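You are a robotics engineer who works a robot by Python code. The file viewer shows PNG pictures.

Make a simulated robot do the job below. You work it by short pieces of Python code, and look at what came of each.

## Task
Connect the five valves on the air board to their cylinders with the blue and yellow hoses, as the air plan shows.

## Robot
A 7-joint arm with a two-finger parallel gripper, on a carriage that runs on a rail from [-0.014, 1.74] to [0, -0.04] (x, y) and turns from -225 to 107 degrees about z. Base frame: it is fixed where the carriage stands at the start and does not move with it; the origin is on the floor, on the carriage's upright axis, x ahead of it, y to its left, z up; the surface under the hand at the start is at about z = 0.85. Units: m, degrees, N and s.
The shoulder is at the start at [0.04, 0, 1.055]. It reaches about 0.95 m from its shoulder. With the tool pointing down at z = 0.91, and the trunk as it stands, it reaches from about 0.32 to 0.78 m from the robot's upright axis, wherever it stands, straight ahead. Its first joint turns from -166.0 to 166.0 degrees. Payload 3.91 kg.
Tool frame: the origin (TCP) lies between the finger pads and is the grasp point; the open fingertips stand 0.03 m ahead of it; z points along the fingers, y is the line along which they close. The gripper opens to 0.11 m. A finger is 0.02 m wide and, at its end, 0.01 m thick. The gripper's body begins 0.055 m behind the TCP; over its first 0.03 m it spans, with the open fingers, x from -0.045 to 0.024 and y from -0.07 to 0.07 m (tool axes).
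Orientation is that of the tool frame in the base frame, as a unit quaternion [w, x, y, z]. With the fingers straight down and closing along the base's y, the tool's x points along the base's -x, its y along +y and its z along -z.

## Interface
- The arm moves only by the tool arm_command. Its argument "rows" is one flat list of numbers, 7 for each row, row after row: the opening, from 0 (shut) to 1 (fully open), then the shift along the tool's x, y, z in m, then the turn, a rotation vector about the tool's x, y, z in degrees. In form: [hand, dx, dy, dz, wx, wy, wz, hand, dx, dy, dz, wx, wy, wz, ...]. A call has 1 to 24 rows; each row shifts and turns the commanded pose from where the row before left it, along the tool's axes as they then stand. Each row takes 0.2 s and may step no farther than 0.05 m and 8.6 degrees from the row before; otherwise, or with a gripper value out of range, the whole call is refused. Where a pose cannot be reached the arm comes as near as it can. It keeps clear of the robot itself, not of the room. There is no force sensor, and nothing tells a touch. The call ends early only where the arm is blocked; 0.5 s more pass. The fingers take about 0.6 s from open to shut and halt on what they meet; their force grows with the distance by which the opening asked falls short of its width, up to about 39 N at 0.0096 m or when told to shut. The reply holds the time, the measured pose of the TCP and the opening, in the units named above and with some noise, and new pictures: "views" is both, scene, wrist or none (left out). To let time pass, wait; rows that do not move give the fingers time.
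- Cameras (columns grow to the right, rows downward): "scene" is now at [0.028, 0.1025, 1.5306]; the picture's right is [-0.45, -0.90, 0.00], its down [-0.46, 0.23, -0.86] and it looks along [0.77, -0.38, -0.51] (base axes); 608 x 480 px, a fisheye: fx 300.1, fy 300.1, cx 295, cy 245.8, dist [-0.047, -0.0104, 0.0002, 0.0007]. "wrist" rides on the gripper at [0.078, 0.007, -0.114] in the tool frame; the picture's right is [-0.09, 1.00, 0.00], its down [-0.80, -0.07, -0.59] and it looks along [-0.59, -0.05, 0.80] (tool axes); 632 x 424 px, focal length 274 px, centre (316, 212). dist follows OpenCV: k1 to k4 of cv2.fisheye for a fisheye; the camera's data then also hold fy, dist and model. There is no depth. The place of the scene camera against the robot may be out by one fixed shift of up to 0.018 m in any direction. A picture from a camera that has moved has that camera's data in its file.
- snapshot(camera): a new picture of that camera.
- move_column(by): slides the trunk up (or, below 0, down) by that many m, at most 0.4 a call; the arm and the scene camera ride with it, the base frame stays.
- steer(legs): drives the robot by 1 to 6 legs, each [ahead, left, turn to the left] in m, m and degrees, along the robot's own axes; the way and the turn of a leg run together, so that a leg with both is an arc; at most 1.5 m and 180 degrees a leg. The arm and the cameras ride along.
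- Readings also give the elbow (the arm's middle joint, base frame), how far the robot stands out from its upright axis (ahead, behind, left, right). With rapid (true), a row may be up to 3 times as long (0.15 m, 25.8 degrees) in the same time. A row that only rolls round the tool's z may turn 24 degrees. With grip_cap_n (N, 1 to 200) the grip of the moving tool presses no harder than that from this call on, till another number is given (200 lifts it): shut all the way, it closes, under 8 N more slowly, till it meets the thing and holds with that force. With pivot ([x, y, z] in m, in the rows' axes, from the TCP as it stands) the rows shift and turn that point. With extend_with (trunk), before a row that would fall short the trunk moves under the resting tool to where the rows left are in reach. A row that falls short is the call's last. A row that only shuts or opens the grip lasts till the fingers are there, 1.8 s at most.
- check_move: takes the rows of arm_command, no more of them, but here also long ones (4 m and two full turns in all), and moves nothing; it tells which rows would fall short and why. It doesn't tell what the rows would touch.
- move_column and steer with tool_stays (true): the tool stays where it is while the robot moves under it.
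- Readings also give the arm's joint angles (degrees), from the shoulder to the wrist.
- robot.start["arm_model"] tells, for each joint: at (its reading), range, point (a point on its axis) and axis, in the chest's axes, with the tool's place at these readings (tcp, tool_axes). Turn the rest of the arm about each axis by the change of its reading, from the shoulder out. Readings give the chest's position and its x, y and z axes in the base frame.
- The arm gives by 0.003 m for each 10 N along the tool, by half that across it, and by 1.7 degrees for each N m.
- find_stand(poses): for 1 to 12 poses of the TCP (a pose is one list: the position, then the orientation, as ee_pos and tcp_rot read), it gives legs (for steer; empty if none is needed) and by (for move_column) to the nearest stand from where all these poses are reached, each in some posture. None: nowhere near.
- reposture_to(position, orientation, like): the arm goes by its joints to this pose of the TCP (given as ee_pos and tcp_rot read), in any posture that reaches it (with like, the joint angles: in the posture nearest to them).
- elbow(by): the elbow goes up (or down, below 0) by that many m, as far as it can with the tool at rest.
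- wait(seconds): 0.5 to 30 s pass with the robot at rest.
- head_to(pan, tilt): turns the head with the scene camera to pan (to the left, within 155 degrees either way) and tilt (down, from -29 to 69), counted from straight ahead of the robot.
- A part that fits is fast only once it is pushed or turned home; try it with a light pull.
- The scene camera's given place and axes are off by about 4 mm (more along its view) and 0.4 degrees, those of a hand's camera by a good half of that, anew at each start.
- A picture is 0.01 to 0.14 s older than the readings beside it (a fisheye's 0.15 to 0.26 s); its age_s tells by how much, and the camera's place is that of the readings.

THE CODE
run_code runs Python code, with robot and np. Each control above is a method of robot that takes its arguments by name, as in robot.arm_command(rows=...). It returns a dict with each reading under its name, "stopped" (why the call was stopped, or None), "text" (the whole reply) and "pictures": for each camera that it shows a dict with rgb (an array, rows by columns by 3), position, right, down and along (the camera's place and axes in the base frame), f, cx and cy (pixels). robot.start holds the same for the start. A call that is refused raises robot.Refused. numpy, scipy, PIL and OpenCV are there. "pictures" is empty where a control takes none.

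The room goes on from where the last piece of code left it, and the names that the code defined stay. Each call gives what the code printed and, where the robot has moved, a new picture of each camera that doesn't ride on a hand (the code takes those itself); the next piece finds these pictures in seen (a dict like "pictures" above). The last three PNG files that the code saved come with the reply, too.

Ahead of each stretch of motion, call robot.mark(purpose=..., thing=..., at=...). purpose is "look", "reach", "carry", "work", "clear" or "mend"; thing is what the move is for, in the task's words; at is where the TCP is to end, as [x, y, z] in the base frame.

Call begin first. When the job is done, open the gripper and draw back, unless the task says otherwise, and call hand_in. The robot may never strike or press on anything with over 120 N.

Request:
begin()

```text
The code runs in /workdir/runs/start0.
time_s: 0.0
ee_pos: [0.4153, -0.3098, 1.202]
tcp_rot: [0.001, 0.001, 1.0, 0.0]
width: 0.11
joint angles: [40.2, 13.3, 0.9, 84.1, -0.2, 82.6, -39.4]
elbow: [0.1327, -0.0774, 1.4153]
trunk travel left (down, up): [-0.5, 0.09]
robot x, y, heading: [-0.0029, -0.0024, 0.1]
stands out: [0.469, 0.209, 1.951, 0.379]
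chest position: [0.0001, 0.0001, 1.0552]
chest axes: [[1.0, 0.0, 0.0], [0.0, 1.0, 0.0], [0.0, 0.0, 1.0]]
head pan, tilt: [-26.4, 30.8]
at 0 s; pictures: scene
```

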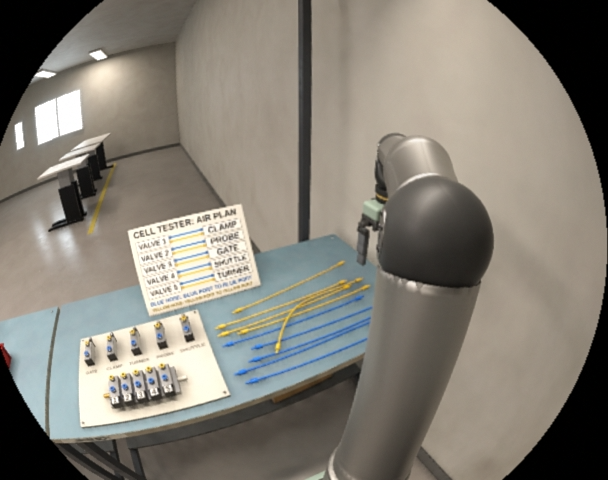

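```python
import numpy as np, cv2
from PIL import Image
s=robot.start
for k,v in s.items():
    if k=='pictures':
        for c,p in v.items():
            print(c,{kk:(vv if kk!='rgb' else vv.shape) for kk,vv in p.items()})
    else: print(k,v)
r=robot.snapshot(camera='wrist')
print(r['text'])
p=r['pictures']['wrist']
print({kk:(vv if kk!='rgb' else vv.shape) for kk,vv in p.items()})
Image.fromarray(p['rgb']).resize((1264,848),Image.LANCZOS).save('w.png')
im=s['pictures']['scene']['rgb']
Image.fromarray(im[190:450,60:400]).resize((1360,1040),Image.LANCZOS).save('s.png')
```

```text
stopped None
text time_s: 0.0
ee_pos: [0.4153, -0.3098, 1.202]
tcp_rot: [0.001, 0.001, 1.0, 0.0]
width: 0.11
joint angles: [40.2, 13.3, 0.9, 84.1, -0.2, 82.6, -39.4]
elbow: [0.1327, -0.0774, 1.4153]
trunk travel left (down, up): [-0.5, 0.09]
robot x, y, heading: [-0.0029, -0.0024, 0.1]
stands out: [0.469, 0.209, 1.951, 0.379]
chest position: [0.0001, 0.0001, 1.0552]
chest axes: [[1.0, 0.0, 0.0], [0.0, 1.0, 0.0], [0.0, 0.0, 1.0]]
head pan, tilt: [-26.4, 30.8]
time_s 0.0
ee_pos [0.4153, -0.3098, 1.202]
tcp_rot [0.001, 0.001, 1.0, 0.0]
width 0.11
joint angles [40.2, 13.3, 0.9, 84.1, -0.2, 82.6, -39.4]
elbow [0.1327, -0.0774, 1.4153]
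trunk travel left (down, up) [-0.5, 0.09]
robot x, y, heading [-0.0029, -0.0024, 0.1]
stands out [0.469, 0.209, 1.951, 0.379]
chest position [0.0001, 0.0001, 1.0552]
chest axes [[1.0, 0.0, 0.0], [0.0, 1.0, 0.0], [0.0, 0.0, 1.0]]
head pan, tilt [-26.4, 30.8]
scene {'position': array([0.028 , 0.1025, 1.5306]), 'right': array([-0.4451, -0.8955,  0.    ]), 'down': array([-0.458 ,  0.2277, -0.8593]), 'along': array([ 0.7695, -0.3825, -0.5115]), 'f': 300.1, 'cx': 295.0, 'cy': 245.8, 'fy': 300.1, 'dist': array([-0.047 , -0.0104,  0.0002,  0.0007]), 'model': 'fisheye', 'age_s': 0.244, 'rgb': (480, 608, 3)}
wrist {'position': array([ 0.3361, -0.3038,  1.3163]), 'right': array([ 8.710e-02,  9.962e-01, -1.000e-04]), 'down': array([ 0.8012, -0.0701,  0.5943]), 'along': array([ 0.5921, -0.0518, -0.8042]), 'f': 274.0, 'cx': 316.0, 'cy': 212.0, 'age_s': 0.043, 'rgb': (424, 632, 3)}
arm_model {'at': [40.23, 13.25, 0.86, 84.1, -0.2, 82.64, -39.37], 'range': [[-164.0, 164.0], [-84.0, 118.0], [-147.0, 147.0], [2.0, 147.0], [-164.0, 164.0], [-115.0, 115.0], [-172.0, 172.0]], 'point': [[0.04, 0.0, -0.16], [0.04, 0.0, 0.0], [0.0599, -0.0169, 0.111], [0.1349, -0.0796, 0.3612], [0.2269, -0.1552, 0.384], [0.4146, -0.3093, 0.3526], [0.4146, -0.3093, 0.2826]], 'axis': [[0.0, 0.0, -1.0], [0.6459, 0.7634, 0.0], [0.175, -0.148, 0.9734], [0.6347, 0.7727, 0.0034], [0.7667, -0.6292, -0.128], [0.6344, 0.773, 0.0], [0.0, -0.0001, -1.0]], 'slides': [False, False, False, False, False, False, False], 'tcp': [0.4146, -0.3093, 0.1476], 'tool_axes': [[-1.0, 0.0, 0.0], [0.0, 1.0, -0.0001], [0.0, -0.0001, -1.0]]}
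taken
{'position': array([ 0.3361, -0.3038,  1.3163]), 'right': array([ 8.710e-02,  9.962e-01, -1.000e-04]), 'down': array([ 0.8012, -0.0701,  0.5943]), 'along': array([ 0.5921, -0.0518, -0.8042]), 'f': 274.0, 'cx': 316.0, 'cy': 212.0, 'age_s': 0.043, 'rgb': (424, 632, 3)}
at 0 s; pictures: w.png, s.png
```

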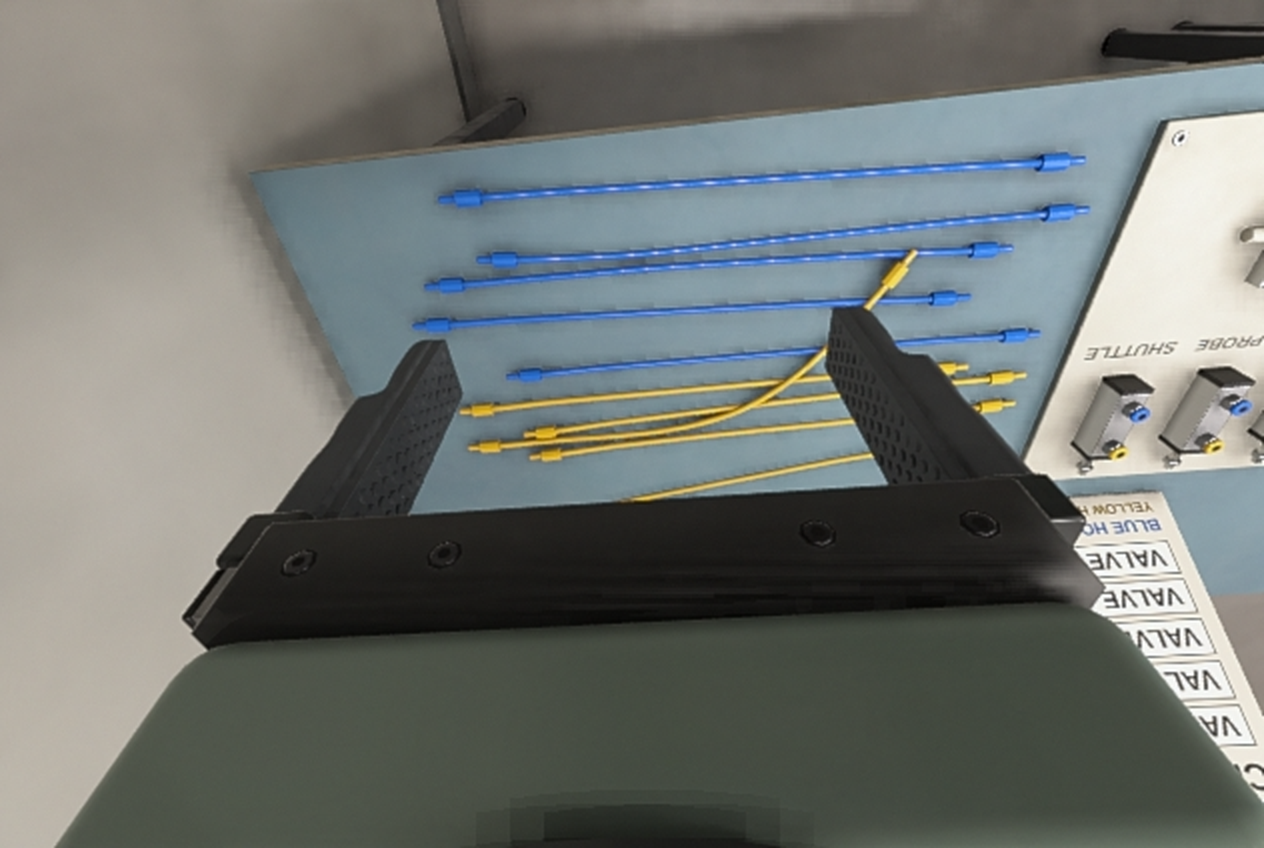

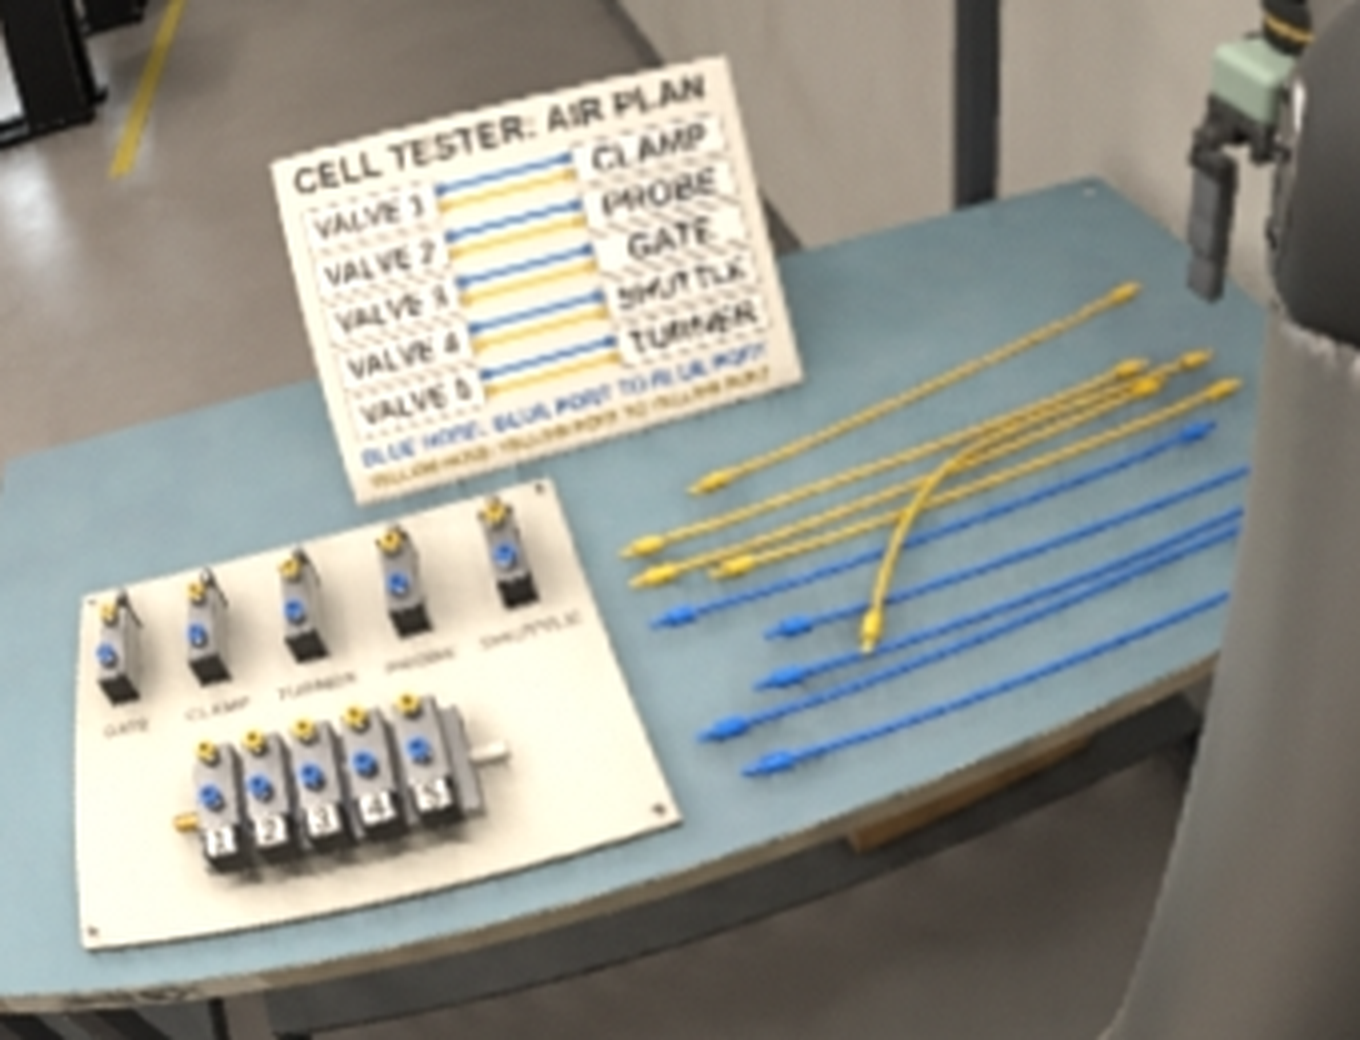

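```python
from scipy.spatial.transform import Rotation as Rot
def camR(p):
    R=np.array([p['right'],p['down'],p['along']],float).T
    u,_,vt=np.linalg.svd(R); return u@vt
def ray(p,u,v):
    x=(u-p['cx'])/p['f']; y=(v-p['cy'])/p.get('fy',p['f'])
    if p.get('model')=='fisheye':
        td=np.hypot(x,y); k=p['dist']; t=td
        for _ in range(20):
            t=td/(1+k[0]*t**2+k[1]*t**4+k[2]*t**6+k[3]*t**8)
        d=np.array([np.sin(t)*x/max(td,1e-12),np.sin(t)*y/max(td,1e-12),np.cos(t)])
    else:
        d=np.array([x,y,1.]); d/=np.linalg.norm(d)
    return camR(p)@d
def onz(p,u,v,z):
    d=ray(p,u,v); o=np.array(p['position']); return o+d*(z-o[2])/d[2]
def proj(p,P):
    P=np.asarray(P,float); c=(P-np.array(p['position']))@camR(p)
    if p.get('model')=='fisheye':
        r=np.hypot(c[...,0],c[...,1]); t=np.arctan2(r,c[...,2]); k=p['dist']
        td=t*(1+k[0]*t**2+k[1]*t**4+k[2]*t**6+k[3]*t**8)
        s=td/np.maximum(r,1e-12)
        return np.stack([p['cx']+p['f']*c[...,0]*s,p['cy']+p['fy']*c[...,1]*s],-1)
    return np.stack([p['cx']+p['f']*c[...,0]/c[...,2],p['cy']+p['f']*c[...,1]/c[...,2]],-1)
def tri(obs):
    A=np.zeros((3,3));b=np.zeros(3)
    for p,u,v in obs:
        d=ray(p,u,v);M=np.eye(3)-np.outer(d,d);A+=M;b+=M@np.array(p['position'])
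    X=np.linalg.solve(A,b)
    return X,[np.round(proj(p,X)-[u,v],2) for p,u,v in obs]
def snap(cam,n=4):
    ps=[robot.snapshot(camera=cam)['pictures'][cam] for _ in range(n)]
    p=dict(ps[-1]); p['rgb']=np.mean([q['rgb'].astype(float) for q in ps],0).round().astype(np.uint8)
    for k in ('position','right','down','along'): p[k]=np.mean([q[k] for q in ps],0)
    return p
def crop(p,u0,v0,u1,v1,s,name,grid=10,marks=()):
    im=p['rgb'][v0:v1,u0:u1]
    im=cv2.resize(im,None,fx=s,fy=s,interpolation=cv2.INTER_CUBIC).copy()
    if grid:
        for u in range((u0//grid+1)*grid,u1,grid):
            x=int((u-u0+0.5)*s); cv2.line(im,(x,0),(x,8),(255,0,0),1)
            if u%(2*grid)==0: cv2.putText(im,str(u),(x-12,20),0,0.4,(255,0,0),1)
        for v in range((v0//grid+1)*grid,v1,grid):
            y=int((v-v0+0.5)*s); cv2.line(im,(0,y),(8,y),(255,0,0),1)
            if v%(2*grid)==0: cv2.putText(im,str(v),(10,y+4),0,0.4,(255,0,0),1)
    for m in marks:
        cv2.drawMarker(im,(int((m[0]-u0+0.5)*s),int((m[1]-v0+0.5)*s)),(255,0,255),cv2.MARKER_CROSS,9,1)
    if name: Image.fromarray(im).save(name)
    return im
def ortho(p,z,x0,x1,y0,y1,res,name=None,grid=0.05):
    # top view: up=+x, left=+y
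    xs=np.arange(x1,x0,-res); ys=np.arange(y1,y0,-res)
    Y,X=np.meshgrid(ys,xs); uv=proj(p,np.stack([X,Y,np.full_like(X,z)],-1)).astype(np.float32)
    im=cv2.remap(p['rgb'],uv[...,0],uv[...,1],cv2.INTER_CUBIC)
    if grid:
        for x in np.arange(np.ceil(x0/grid)*grid,x1,grid):
            r=int(round((x1-x)/res)); cv2.line(im,(0,r),(12,r),(255,0,0),1); cv2.putText(im,'%.2f'%x,(14,r+4),0,0.4,(255,0,0),1)
        for y in np.arange(np.ceil(y0/grid)*grid,y1,grid):
            c=int(round((y1-y)/res)); cv2.line(im,(c,0),(c,12),(255,0,0),1); cv2.putText(im,'%.2f'%y,(c-16,24),0,0.4,(255,0,0),1)
    if name: Image.fromarray(im).save(name)
    return im
S0=snap('scene',6); W0=snap('wrist',6)
ortho(S0,0.85,0.25,0.9,-0.65,0.45,0.0008,'o1.png')
ortho(W0,0.85,0.25,0.9,-0.65,0.45,0.0008,'o2.png')
crop(S0,70,300,240,435,8,'c.png')
```

```text
at 0 s; pictures: o1.png, o2.png, c.png
```

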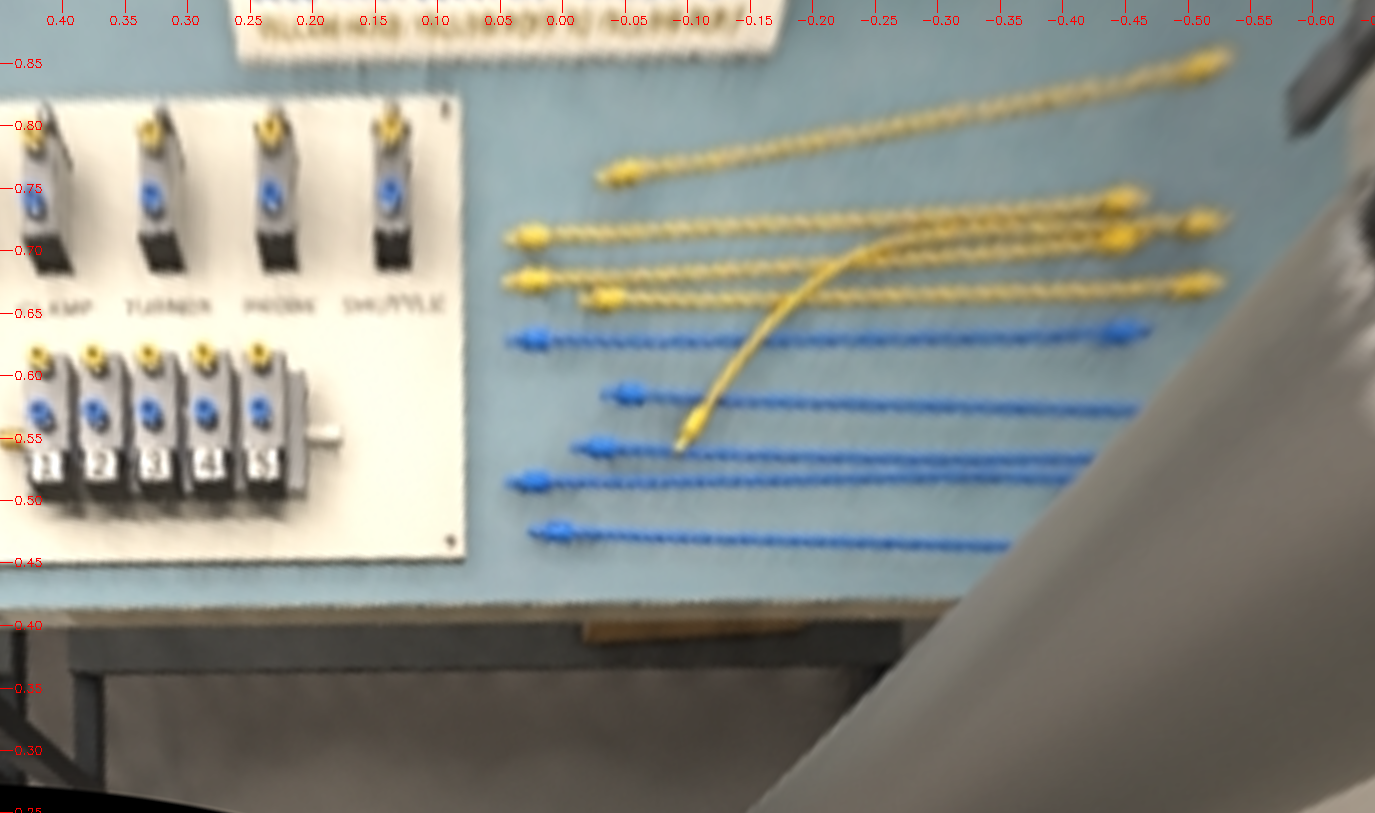

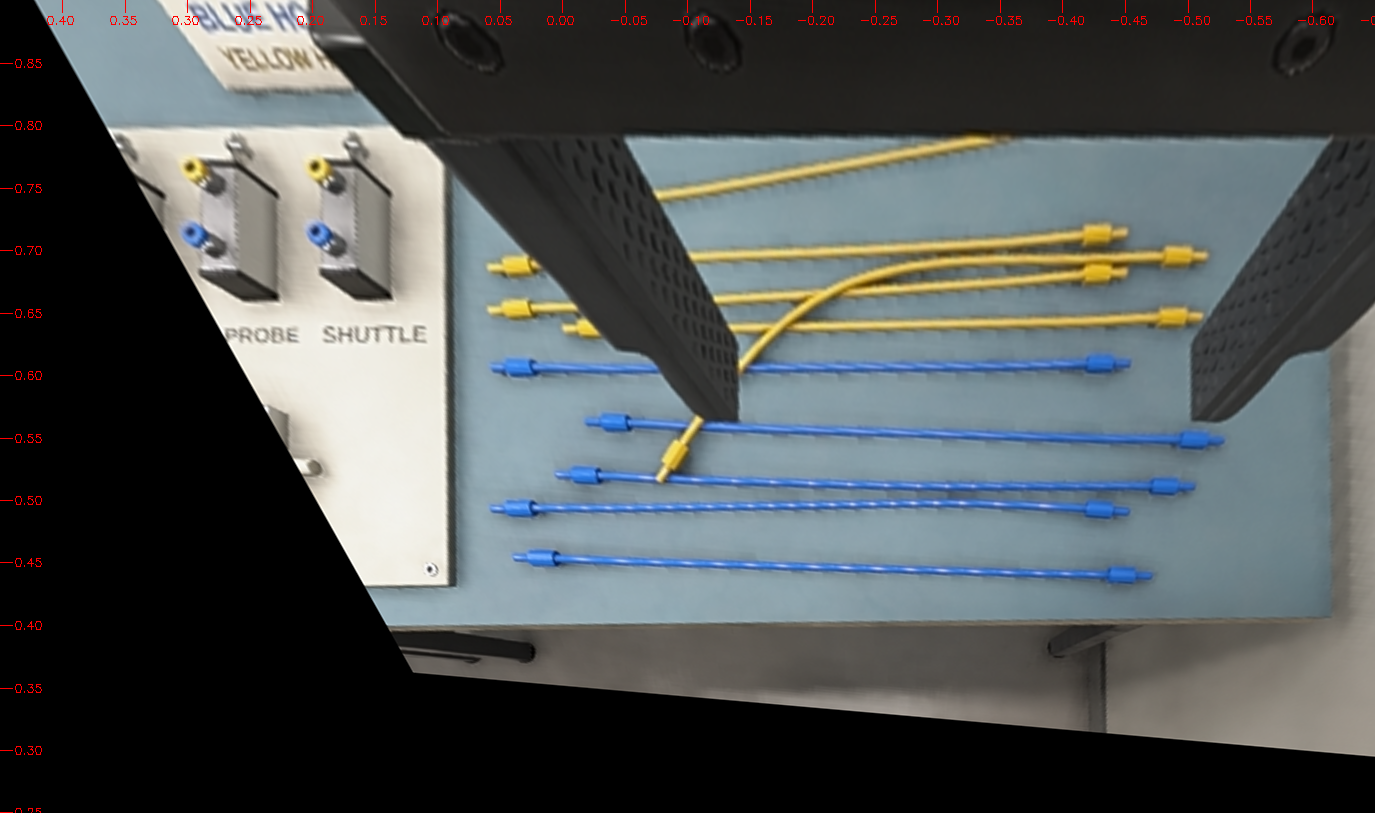

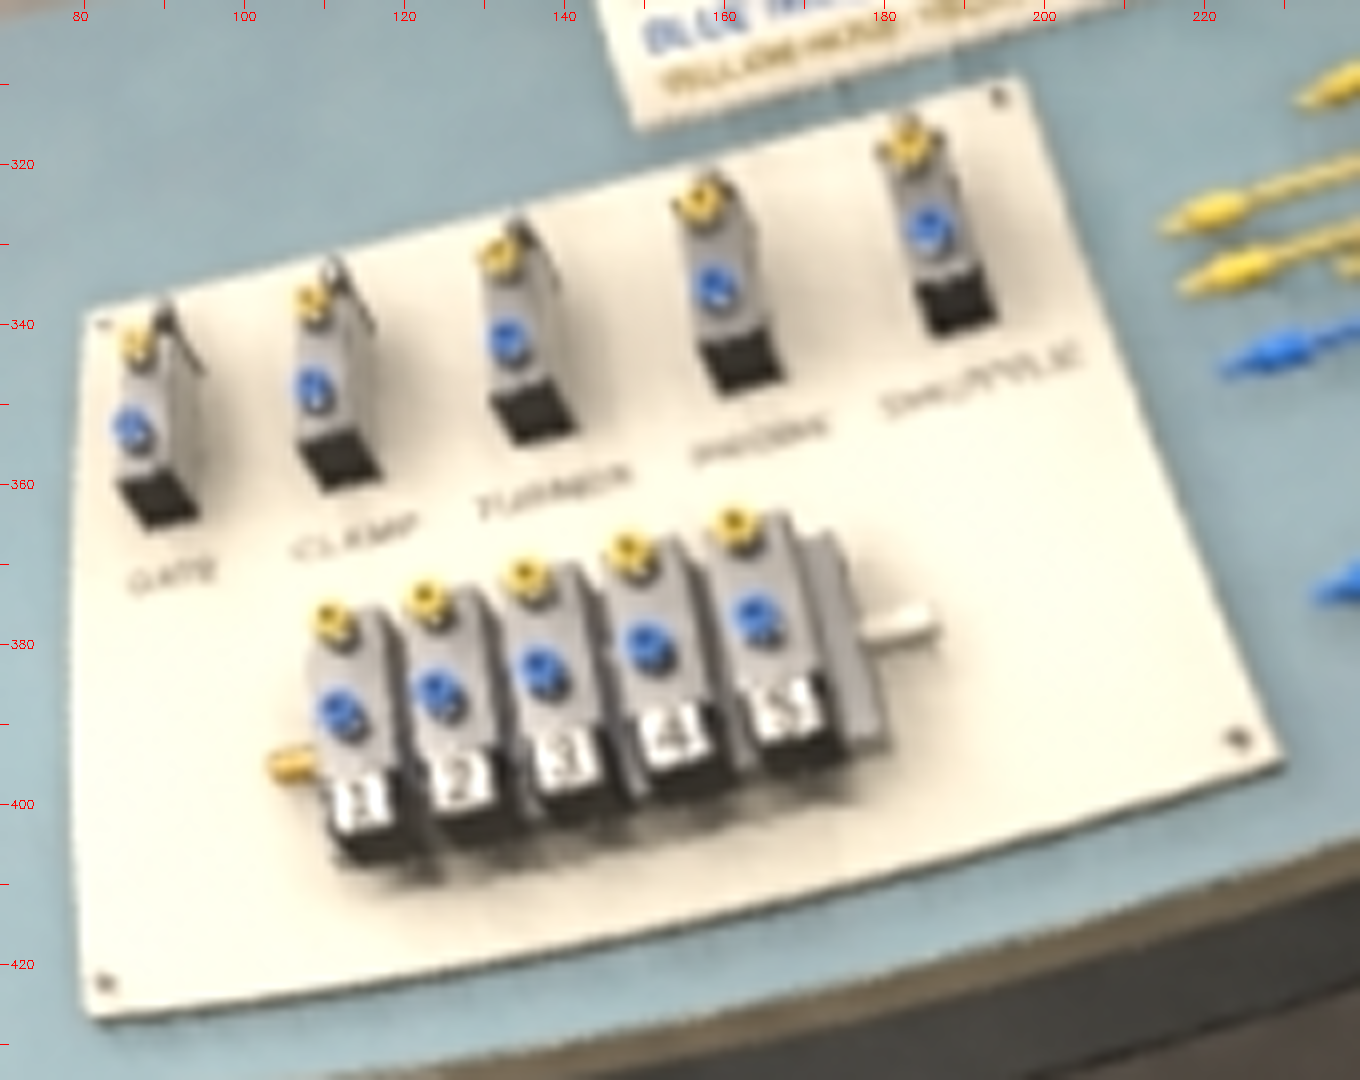

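```python
crop(W0,500,160,632,250,10,'a.png')
crop(W0,430,65,570,215,8,'b.png')
crop(W0,195,85,305,240,8,'c.png')
```

```text
at 0 s; pictures: a.png, b.png, c.png
```

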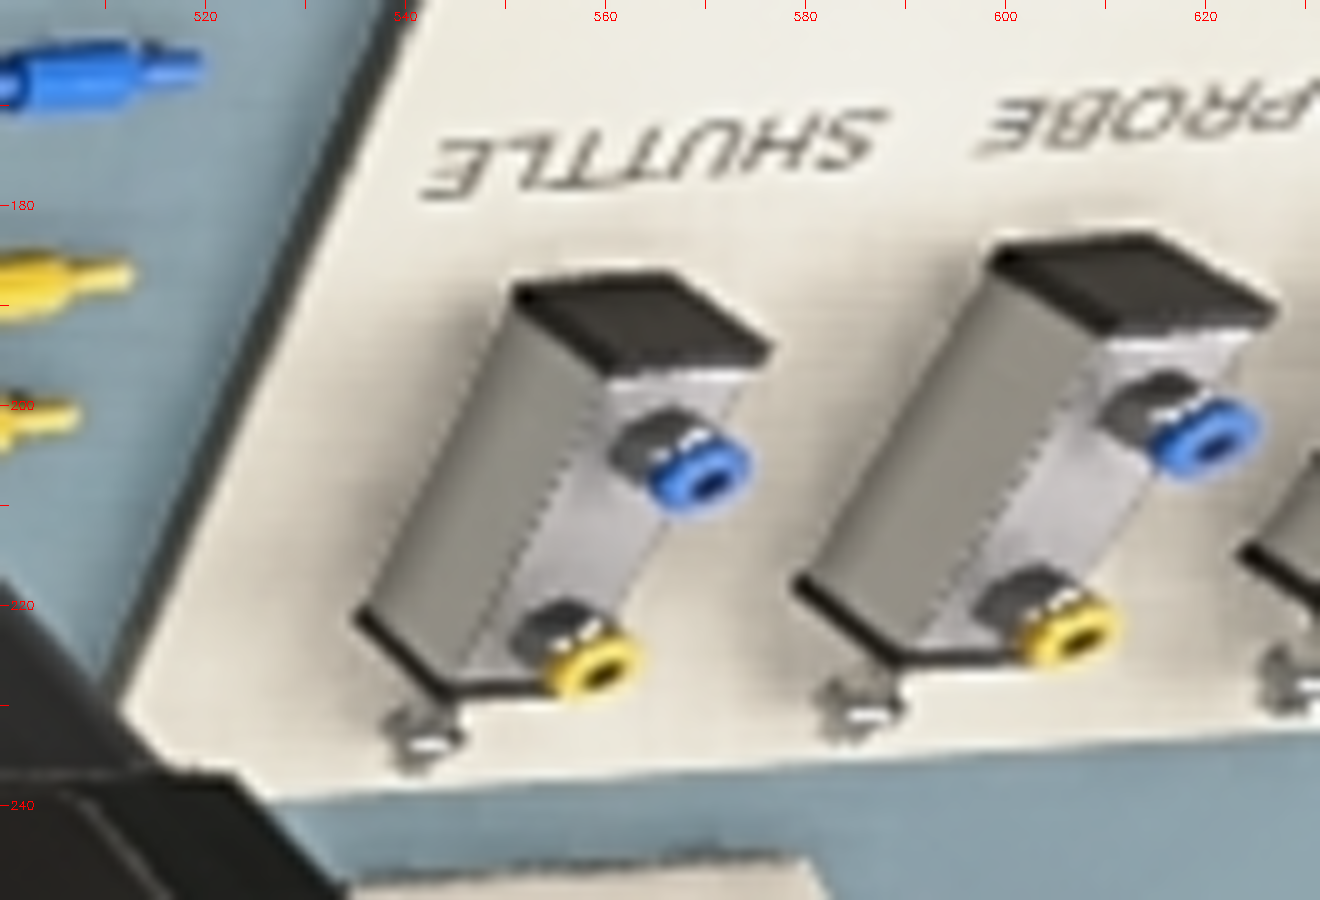

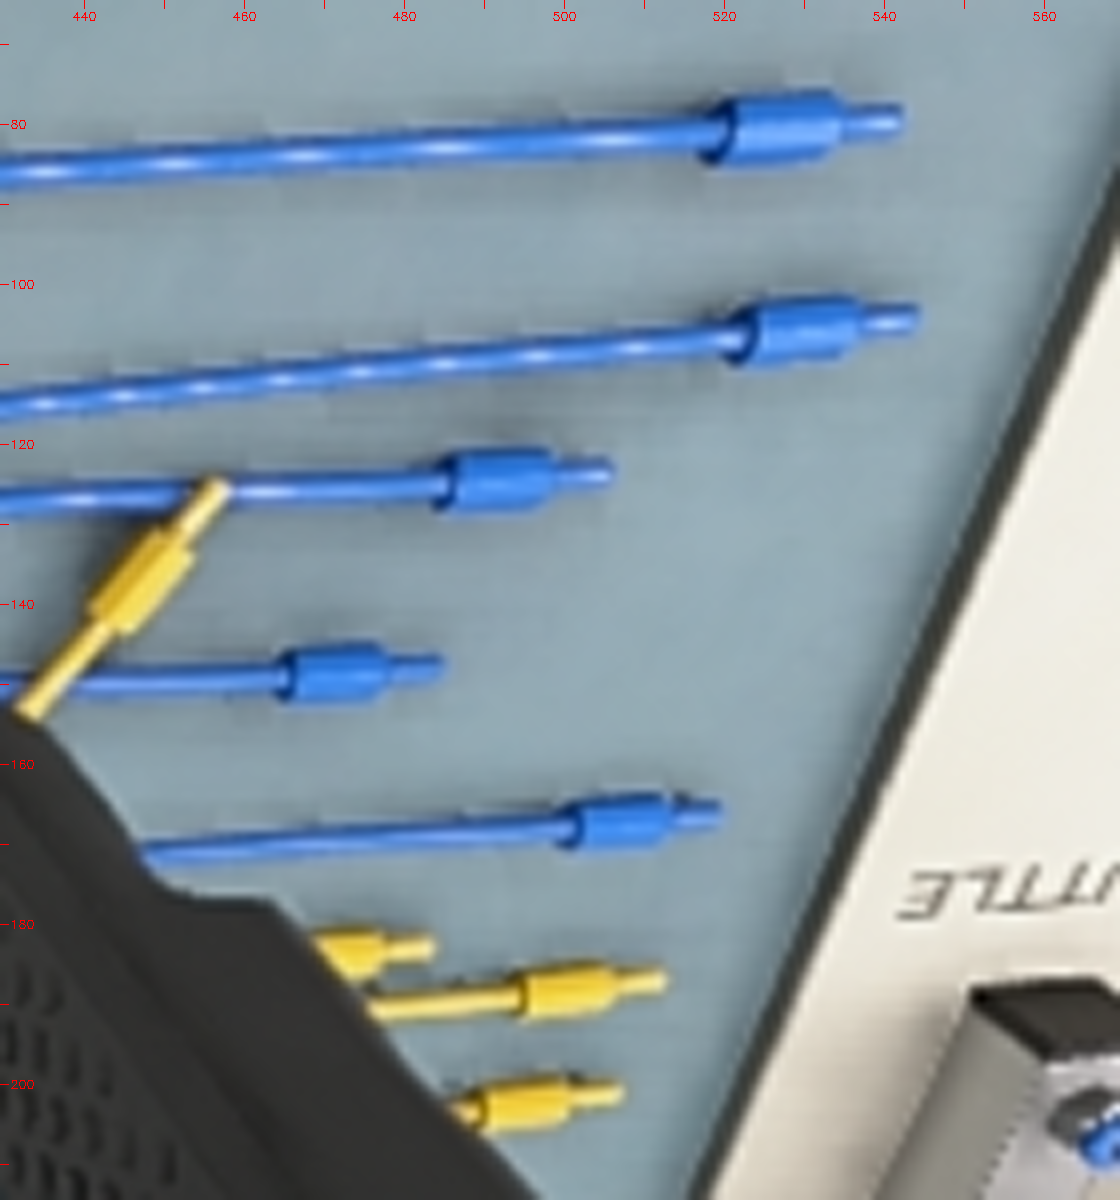

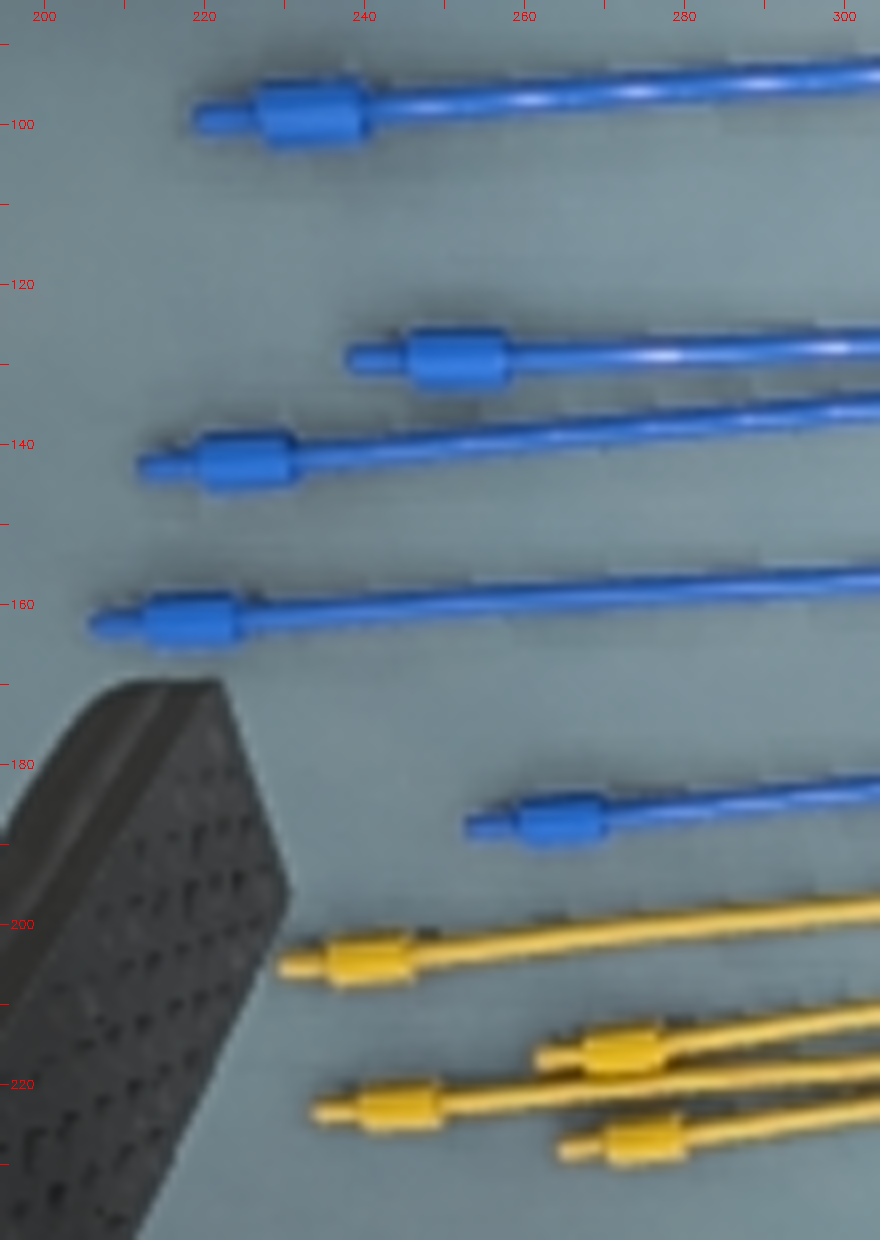

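```python
import time, os
print(os.cpu_count())
r=robot.snapshot(camera='wrist'); print(r.keys())
for nm,so,wo in [('SH b',(185.7,327.6),(570.3,207.3)),('SH y',(182.8,317.2),(559.3,226.3)),('PR b',(158.6,334.8),(620.7,203.7)),('PR y',(156.8,324.2),(607.2,223.0)),('screw',(224.2,391.7),(590,69))]:
    print(nm,tri([(S0,*so),(W0,*wo)]), onz(W0,*wo,0.90).round(4), onz(S0,*so,0.90).round(4))
AM=robot.start['arm_model']
q0=np.array(AM['at']); QR=np.array(AM['range']); PT=np.array(AM['point']); AX=np.array(AM['axis']); AX/=np.linalg.norm(AX,axis=1)[:,None]
T0=np.eye(4); T0[:3,:3]=np.array(AM['tool_axes']).T; T0[:3,3]=AM['tcp']
def fk(q,chest=(0,0,1.0552),pts=False):
    T=np.eye(4); T[:3,3]=chest; P=[];A=[]
    for i in range(7):
        P.append(T[:3,:3]@PT[i]+T[:3,3]); A.append(T[:3,:3]@AX[i])
        R=cv2.Rodrigues(AX[i]*np.radians(q[i]-q0[i]))[0]; M=np.eye(4); M[:3,:3]=R; M[:3,3]=PT[i]-R@PT[i]; T=T@M
    T=T@T0
    return (T,np.array(P),np.array(A)) if pts else T
from scipy.optimize import least_squares
def ik(p,R,qs,chest,w=0.002):
    qs=np.clip(np.array(qs,float),QR[:,0]+1e-3,QR[:,1]-1e-3)
    def f(q):
        T=fk(q,chest)
        return np.r_[(T[:3,3]-p)*1000,cv2.Rodrigues(R.T@T[:3,:3])[0].ravel()*200,w*(q-qs)]
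    s=least_squares(f,qs,bounds=(QR[:,0],QR[:,1]))
    return s.x,np.linalg.norm(s.fun[:6])
def unit(v): v=np.array(v,float); return v/np.linalg.norm(v)
def toolR(a,s,th):
    a=unit(a); s=np.array(s,float); s=unit(s-a*(s@a)); c,n=np.cos(np.radians(th)),np.sin(np.radians(th))
    z=c*a-n*s; x=n*a+c*s
    return np.array([x,np.cross(z,x),z]).T
G=np.array([-0.005,0,0.025])
cases={'bent':((.535,-.09,.86),(-.87,.49,0),(0,0,1)),'Y5':((.74,-.04,.857),(-.17,1,0),(0,0,1)),'Y4':((.69,.04,.857),(0,1,0),(0,0,1)),'B1':((.455,.02,.857),(0,1,0),(0,0,1)),
'V3':((.555,.31,.915),(0,0,-1),(-1,0,0)),'V1b':((.51,.39,.915),(0,0,-1),(-1,0,0)),'GATE fl':((.72,.48,.915),(0,0,-1),(-1,1,0)),'GATE r':((.72,.48,.915),(0,0,-1),(0,-1,0)),'SH r':((.72,.135,.915),(0,0,-1),(0,-1,0)),'p2':((.55,-.09,.857),(0,-1,0),(0,0,1)),'p2b':((.70,-.26,.857),(0,-1,0),(0,0,1))}
for cy,cz in [(0,1.055),(0.1,1.055),(0.1,1.145),(0.2,1.145)]:
    print(cy,cz)
    for k,(g,a,s) in cases.items():
        R=toolR(a,s,45); q,e=ik(np.array(g)-R@G,R,[0,40,0,70,0,70,0],(0,cy,cz)); print('  ',k,q.round(0),round(e,1))
print(np.linalg.norm(PT[3]-PT[1]),np.linalg.norm(PT[5]-PT[3]))
```

```text
2
dict_keys(['stopped', 'text', 'taken', 'pictures'])
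SH b (array([0.66943695, 0.13330173, 0.91474022]), [array([1.01, 2.05]), array([1.45, 3.48])]) [0.673  0.1429 0.9   ] [0.6945 0.1354 0.9   ]
SH y (array([0.71553588, 0.13382153, 0.91475571]), [array([1.02, 2.29]), array([1.54, 3.81])]) [0.719  0.1426 0.9   ] [0.7436 0.1359 0.9   ]
PR b (array([0.66873942, 0.21982278, 0.91490204]), [array([0.96, 2.04]), array([1.57, 3.44])]) [0.6726 0.2319 0.9   ] [0.6938 0.2246 0.9   ]
PR y (array([0.71404768, 0.21998644, 0.91537947]), [array([0.96, 2.22]), array([1.64, 3.69])]) [0.7185 0.2318 0.9   ] [0.7423 0.225  0.9   ]
screw (array([0.44453941, 0.08824588, 0.87630775]), [array([1.58, 1.74]), array([1.57, 3.79])]) [0.4336 0.0626 0.9   ] [0.4358 0.0908 0.9   ]
0 1.055
   bent [18. 60.  6. 68.  6. 96. 15.] 0.0
   Y5 [ 15.  87.  -2.  12.  42. 100.  66.] 6.8
   Y4 [13. 61.  4. 66. 44. 70. 58.] 0.0
   B1 [ 12.  37.  -8. 119.  57.  60.  25.] 0.0
   V3 [-46.  33.  -5. 114. -96.  26. 130.] 0.0
   V1b [-53.  35.  -2. 108. -83.  33. 124.] 0.0
   GATE fl [-48.  83. -15.  12. -30.  76.  93.] 53.8
   GATE r [-21.  84.  37.  12.   6.  67. -72.] 3.8
   SH r [ 19.  64.  35.  59.  16.  64. -99.] 0.0
   p2 [-13.  44.  -7. 104. -52.  54. -42.] 0.0
   p2b [  3.  62. -12.  64. -42.  56. -73.] 0.0
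0.1 1.055
   bent [ 23.  65.  -1.  56.   5. 104.   5.] 0.0
   Y5 [ 21.  87. -19.  12.  58. 101.  59.] 29.8
   Y4 [17. 65. -3. 57. 46. 80. 54.] 0.0
   B1 [ 19.  41. -14. 111.  51.  69.  22.] 0.0
   V3 [ -49.   29.  -21.  125. -129.   18.  159.] 0.0
   V1b [ -43.   28.    0.  123. -103.   30.  138.] 0.0
   GATE fl [-43.  83. -18.  12. -28.  82.  89.] 5.1
   GATE r [ -4.  71.  38.  45.   9.  56. -80.] 0.0
   SH r [ 29.  69.  45.  54.   4.  71. -98.] 0.0
   p2 [ -8.  44. -15. 105. -54.  44. -49.] 0.0
   p2b [ 11.  66. -12.  55. -41.  53. -81.] 0.0
0.1 1.145
   bent [20. 75. -6. 52.  9. 99.  3.] 0.0
   Y5 [ 21.  93. -18.  12.  56.  95.  55.] 35.6
   Y4 [19. 74.  1. 53. 43. 75. 52.] 0.0
   B1 [ 20.  53. -13. 108.  56.  64.  14.] 0.0
   V3 [-59.  46. -32. 124.  17. -22.  25.] 0.0
   V1b [ -57.   42.  -15.  122. -124.   26.  169.] 0.0
   GATE fl [-42.  90. -10.  12. -35.  77.  95.] 7.3
   GATE r [ -5.  79.  38.  43.   9.  52. -85.] 0.0
   SH r [  25.   74.   34.   53.   13.   67. -108.] 0.0
   p2 [ -7.  55. -13. 102. -60.  40. -38.] 0.0
   p2b [ 11.  76. -14.  51. -40.  50. -77.] 0.0
0.2 1.145
   bent [ 30.  89.  -1.  21.   0. 115.  -1.] 0.6
   Y5 [29. 92. -5. 12. 41. 92. 51.] 65.9
   Y4 [26. 85.  0. 30. 39. 89. 55.] 0.0
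   B1 [ 26.  58. -17.  96.  50.  73.  14.] 0.0
   V3 [-30.  39. -14. 132.  13. -33.   9.] 0.0
   V1b [-81.  58. -56. 133. -19. -28.  75.] 0.0
   GATE fl [-41.  70. -13.  55. -40.  56. 105.] 0.0
   GATE r [  6.  74.  37.  54.  12.  52. -93.] 0.0
   SH r [  32.   82.   45.   40.   -2.   79. -107.] 0.0
   p2 [  1.  57. -18.  99. -63.  33. -44.] 0.0
   p2b [ 21.  86. -13.  29. -36.  54. -91.] 0.0
0.3818476266784959 0.3620333410060461
at 0 s; pictures: none, as the robot has not moved
```

```python
def q2R(q): return Rot.from_quat([q[1],q[2],q[3],q[0]]).as_matrix()
Rt=q2R(robot.start['tcp_rot']); pt=np.array(robot.start['ee_pos'])
print('cam in tool',Rt.T@(W0['position']-pt), Rt.T@camR(W0))
CP=np.array([0.078,0.007,-0.114]); 
Rt0=np.diag([-1,1,-1.])
print(Rt0.T@camR(W0), Rt0.T@(W0['position']-np.array([0.4146,-0.3093,1.2028])))
ms=[proj(W0,pt+Rt@np.array([x,y,z])) for x in(-.01,.01) for y in (-.055,.055) for z in (0.03,0,)]
print(np.round(ms,1))
crop(W0,130,155,250,275,9,'a.png',marks=ms); crop(W0,400,140,520,260,9,'b.png',marks=ms)
crop(S0,345,180,395,275,10,'c.png')
```

```text
cam in tool [ 0.07898308  0.00584182 -0.11445818] [[-8.51360471e-02 -8.02493716e-01 -5.90555408e-01]
 [ 9.96369312e-01 -6.84390820e-02 -5.06387902e-02]
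 [ 2.20240956e-04 -5.92722471e-01  8.05406744e-01]]
[[-8.71288817e-02 -8.01168185e-01 -5.92062578e-01]
 [ 9.96197047e-01 -7.00427439e-02 -5.18214082e-02]
 [ 4.79760271e-05 -5.94326133e-01  8.04224126e-01]] [ 0.0785  0.0055 -0.1135]
[[231.5 196. ]
 [217.7 226.3]
 [409.2 183.1]
 [425.  212.4]
 [222.4 167.3]
 [205.8 195.2]
 [413.3 152.4]
 [431.3 178.7]]
at 0 s; pictures: a.png, b.png, c.png
```

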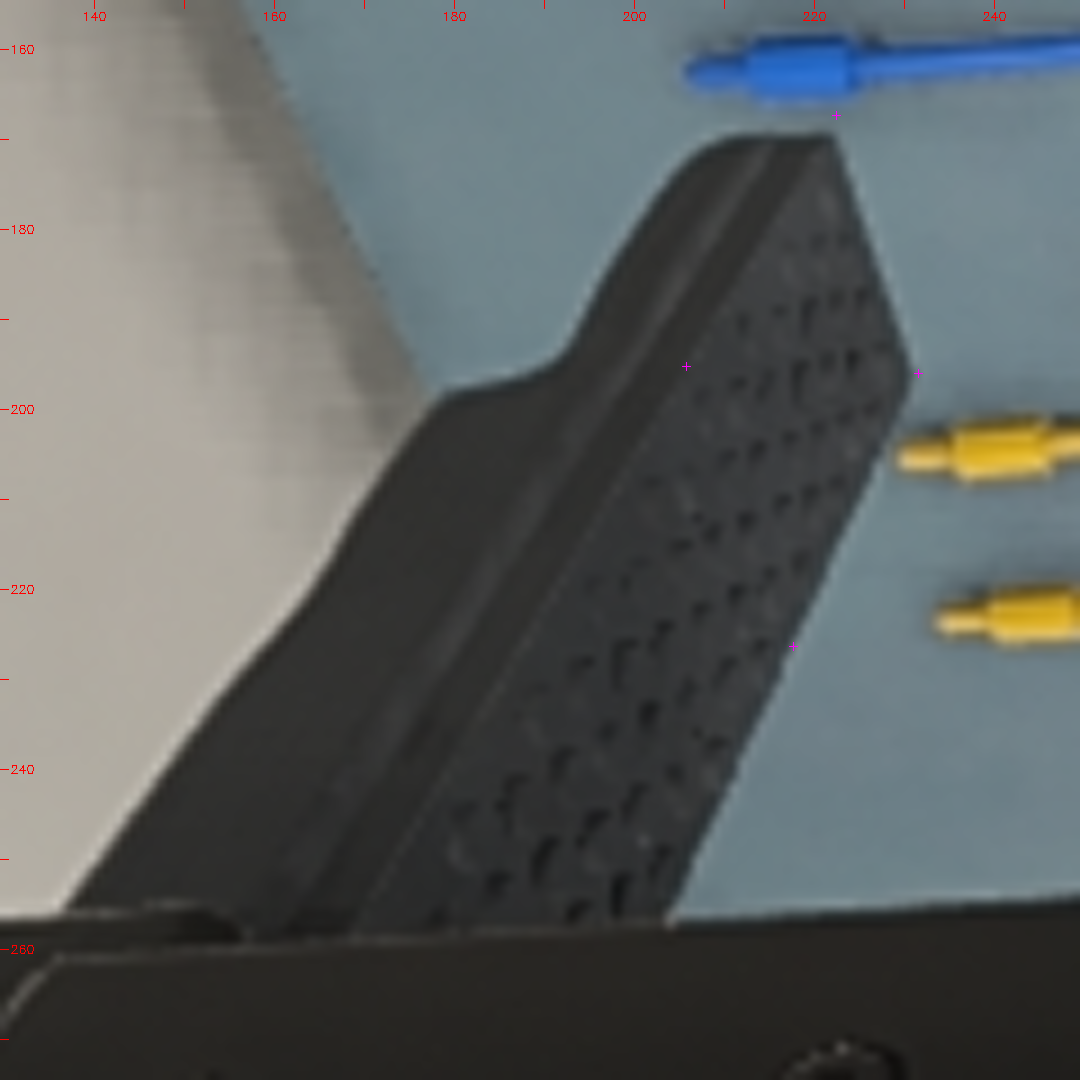

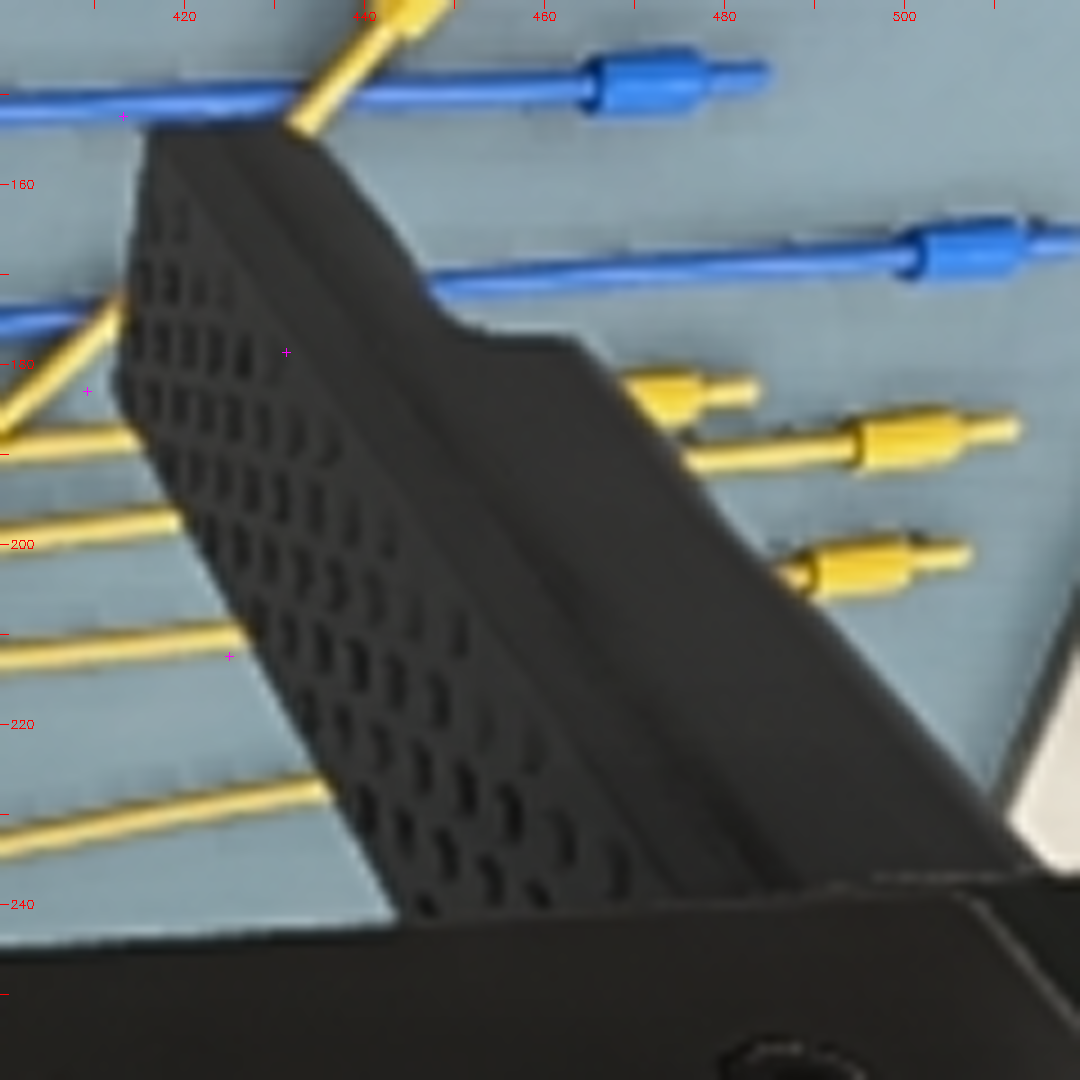

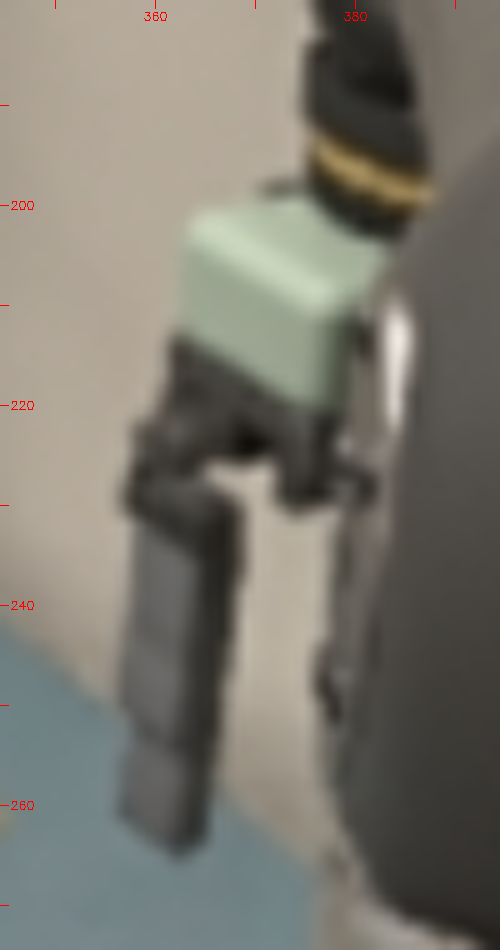

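```python
from scipy.spatial.transform import Slerp
from scipy.interpolate import PchipInterpolator
import pickle
class St: pass
S=St(); S.p=np.array([0.4146,-0.3093,1.2028]); S.R=np.diag([-1,1,-1.]); S.w=0.11; S.last=robot.start
LOG=[]; PICS={'W0':W0,'S0':S0}
def rv(R): return Rot.from_matrix(R).as_rotvec()
def dense(wps,G=np.zeros(3),blend=0.35,n=200):
    # wps: list of (tcp pos,R,width). smooth path (corners rounded) of the point G
    P=[S.p+S.R@G]+[np.array(w[0])+w[1]@G for w in wps]; Rs=[S.R]+[w[1] for w in wps]; Ws=[S.w]+[w[2] for w in wps]
    P=np.array(P); k=len(wps); t=np.linspace(0,k,k*n+1)
    sl=Slerp(np.arange(k+1),Rot.from_matrix(np.array(Rs))); Q=sl(t).as_quat()
    for i in range(1,len(Q)):
        if Q[i]@Q[i-1]<0: Q[i]*=-1
    X=np.c_[np.stack([np.interp(t,np.arange(k+1),P[:,j]) for j in range(3)],1),Q,np.interp(t,np.arange(k+1),Ws)]
    if k>1 and blend>0:
        m=int(blend*n); Xp=np.r_[2*X[0]-X[m:0:-1],X,2*X[-1]-X[-2:-m-2:-1]]
        X=np.stack([np.convolve(Xp[:,j],np.ones(2*m+1)/(2*m+1),'valid') for j in range(8)],1)
    RR=Rot.from_quat(X[:,3:7]); return X[:,:3]-RR.apply(G),RR,X[:,7]
def plan(wps,G=np.zeros(3),v=0.04,w=7.5,blend=0.35,ease=True,nmin=1):
    P,RR,W=dense(wps,G,blend)
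    d=np.maximum(np.linalg.norm(np.diff(P,axis=0),axis=1)/v,np.degrees((RR[:-1].inv()*RR[1:]).magnitude())/w)+1e-9
    s=np.r_[0,np.cumsum(d)]; L=s[-1]
    if ease and L>1.5:
        n=max(int(np.ceil(L+1)),nmin); st=np.ones(n); st[0]=st[-1]=0.5
    else: n=max(int(np.ceil(L)),nmin); st=np.ones(n)
    ss=np.cumsum(st)/st.sum()*L; idx=np.interp(ss,s,np.arange(len(s))); out=[]
    for x in idx:
        i=min(int(x),len(s)-2); f=x-i
        R=(RR[i]*Rot.from_rotvec((RR[i].inv()*RR[i+1]).as_rotvec()*f)).as_matrix()
        out.append((P[i]*(1-f)+P[i+1]*f,R,W[i]*(1-f)+W[i+1]*f))
    return out
def torows(poses,p=None,R=None):
    p=S.p if p is None else p; R=S.R if R is None else R; rows=[]
    for p1,R1,w in poses:
        rows+= [float(np.clip(w/0.11,0,1))]+list(map(float,R.T@(p1-p)))+list(map(float,np.degrees(rv(R.T@R1)))); p,R=p1,R1
    return rows
def rep(r):
    S.last=r; e=np.array(r['ee_pos'])-S.p; a=np.degrees(rv(q2R(r['tcp_rot'])@S.R.T))
    print('t',r['time_s'],'ee',r['ee_pos'],'err mm',(e*1000).round(1),'deg',a.round(2),'w',r['width'],'q',r['joint angles'],'chest',r['chest position'],'STOP:' if r['stopped'] else '',r['stopped'] or '')
def run(poses,**kw):
    for i in range(0,len(poses),24):
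        ch=poses[i:i+24]; r=robot.arm_command(rows=torows(ch),**kw)
        S.p,S.R,S.w=ch[-1]; rep(r); LOG.append((S.p.copy(),S.R.copy(),r['ee_pos'],r['tcp_rot']))
        if r['stopped']:
            print(r['text']); raise RuntimeError('stopped')
    return r
def check(poses):
    if len(poses)>24: poses=[poses[int(round(i))] for i in np.linspace(0,len(poses)-1,24)]
    r=robot.check_move(rows=torows(poses)); print(len(poses),r['text']); return r
def mark(purpose,thing,at): robot.mark(purpose=purpose,thing=thing,at=[float(x) for x in at])
def gpt(th,h=0.006):
    c,n=np.cos(np.radians(th)),np.sin(np.radians(th)); return np.array([-0.01+h*c,0,0.03-h*n])
TH=45; G=gpt(TH)
tip=onz(W0,456.8,125.2,0.86); rear=onz(W0,443.2,142.3,0.86); print(tip,rear,np.linalg.norm(tip-rear))
a=unit(tip-rear); g=rear+a*0.009; R=toolR(a,(0,0,1),TH); print(a,g)
p1=g+np.array([0,0,0.17])-a*0.04-R@G
ps=plan([(p1,R,0.05)],G); c=check(ps); print({k:v for k,v in c.items() if k!='text'})
```

```text
[ 0.51219514 -0.08207734  0.86      ] [ 0.54084568 -0.09917169  0.86      ] 0.03336271619792081
[-0.85875944  0.51237899  0.        ] [ 0.53311685 -0.09456028  0.86      ]
9 would fall short: row 8, 9 (row 8: joint 6 at its end (1 is at the shoulder); short by 0.013 m and 3.0 degrees; the last pose is in reach with the trunk moved by 0.05 m; with extend_with the robot looks for a place from which the rows are in reach)
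{'stopped': None, 'would fall short': 'row 8, 9 (row 8: joint 6 at its end (1 is at the shoulder); short by 0.013 m and 3.0 degrees; the last pose is in reach with the trunk moved by 0.05 m; with extend_with the robot looks for a place from which the rows are in reach)', 'pictures': {}}
at 0 s; pictures: scene
```

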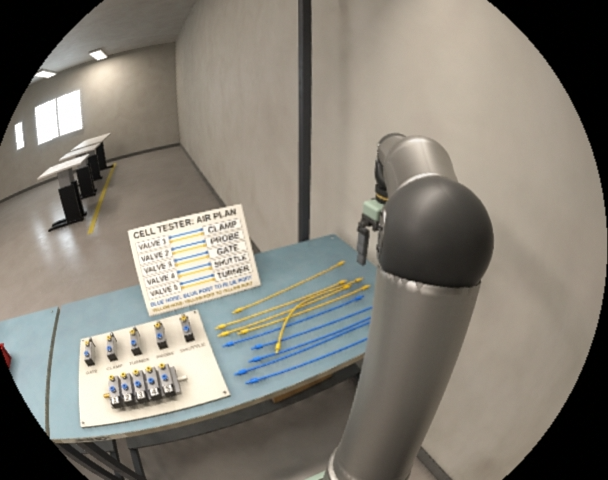

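```python
R1=toolR(a,(0,0,1),65); p1=g+np.array([0,0,0.16])+np.array([-0.02,-0.03,0])-R1@G
p2=g+np.array([0,0,0.05])-R@G
ps=plan([(p1,R1,0.06),(p2,R,0.03),(g-R@G,R,0.03)],G); c=check(ps)
if 'row' not in str(c.get('would fall short')):
    mark('reach','yellow hose',g-R@G)
    run(plan([(p1,R1,0.06)],G))
    W1=PICS['W1']=snap('wrist'); crop(W1,0,0,632,424,2,'w.png',grid=50)
    print(S.R.T@(W1['position']-S.p), S.R.T@camR(W1))
```

```text
12 every row is in reach
t 2.1 ee [0.5168, -0.1285, 1.0446] err mm [-1.2 -1.  -1.2] deg [-0.01  0.05  0.16] w 0.0598 q [19.3, 32.9, 3.0, 83.2, 4.4, 88.5, 13.1] chest [-0.0001, 0.0001, 1.0552]  
[ 0.07819256  0.00471783 -0.11174696] [[-8.55227519e-02 -8.03243345e-01 -5.89479421e-01]
 [ 9.96336112e-01 -6.86750433e-02 -5.09714734e-02]
 [ 4.59972087e-04 -5.91678855e-01  8.06173630e-01]]
at 2 s; pictures: scene, w.png
```

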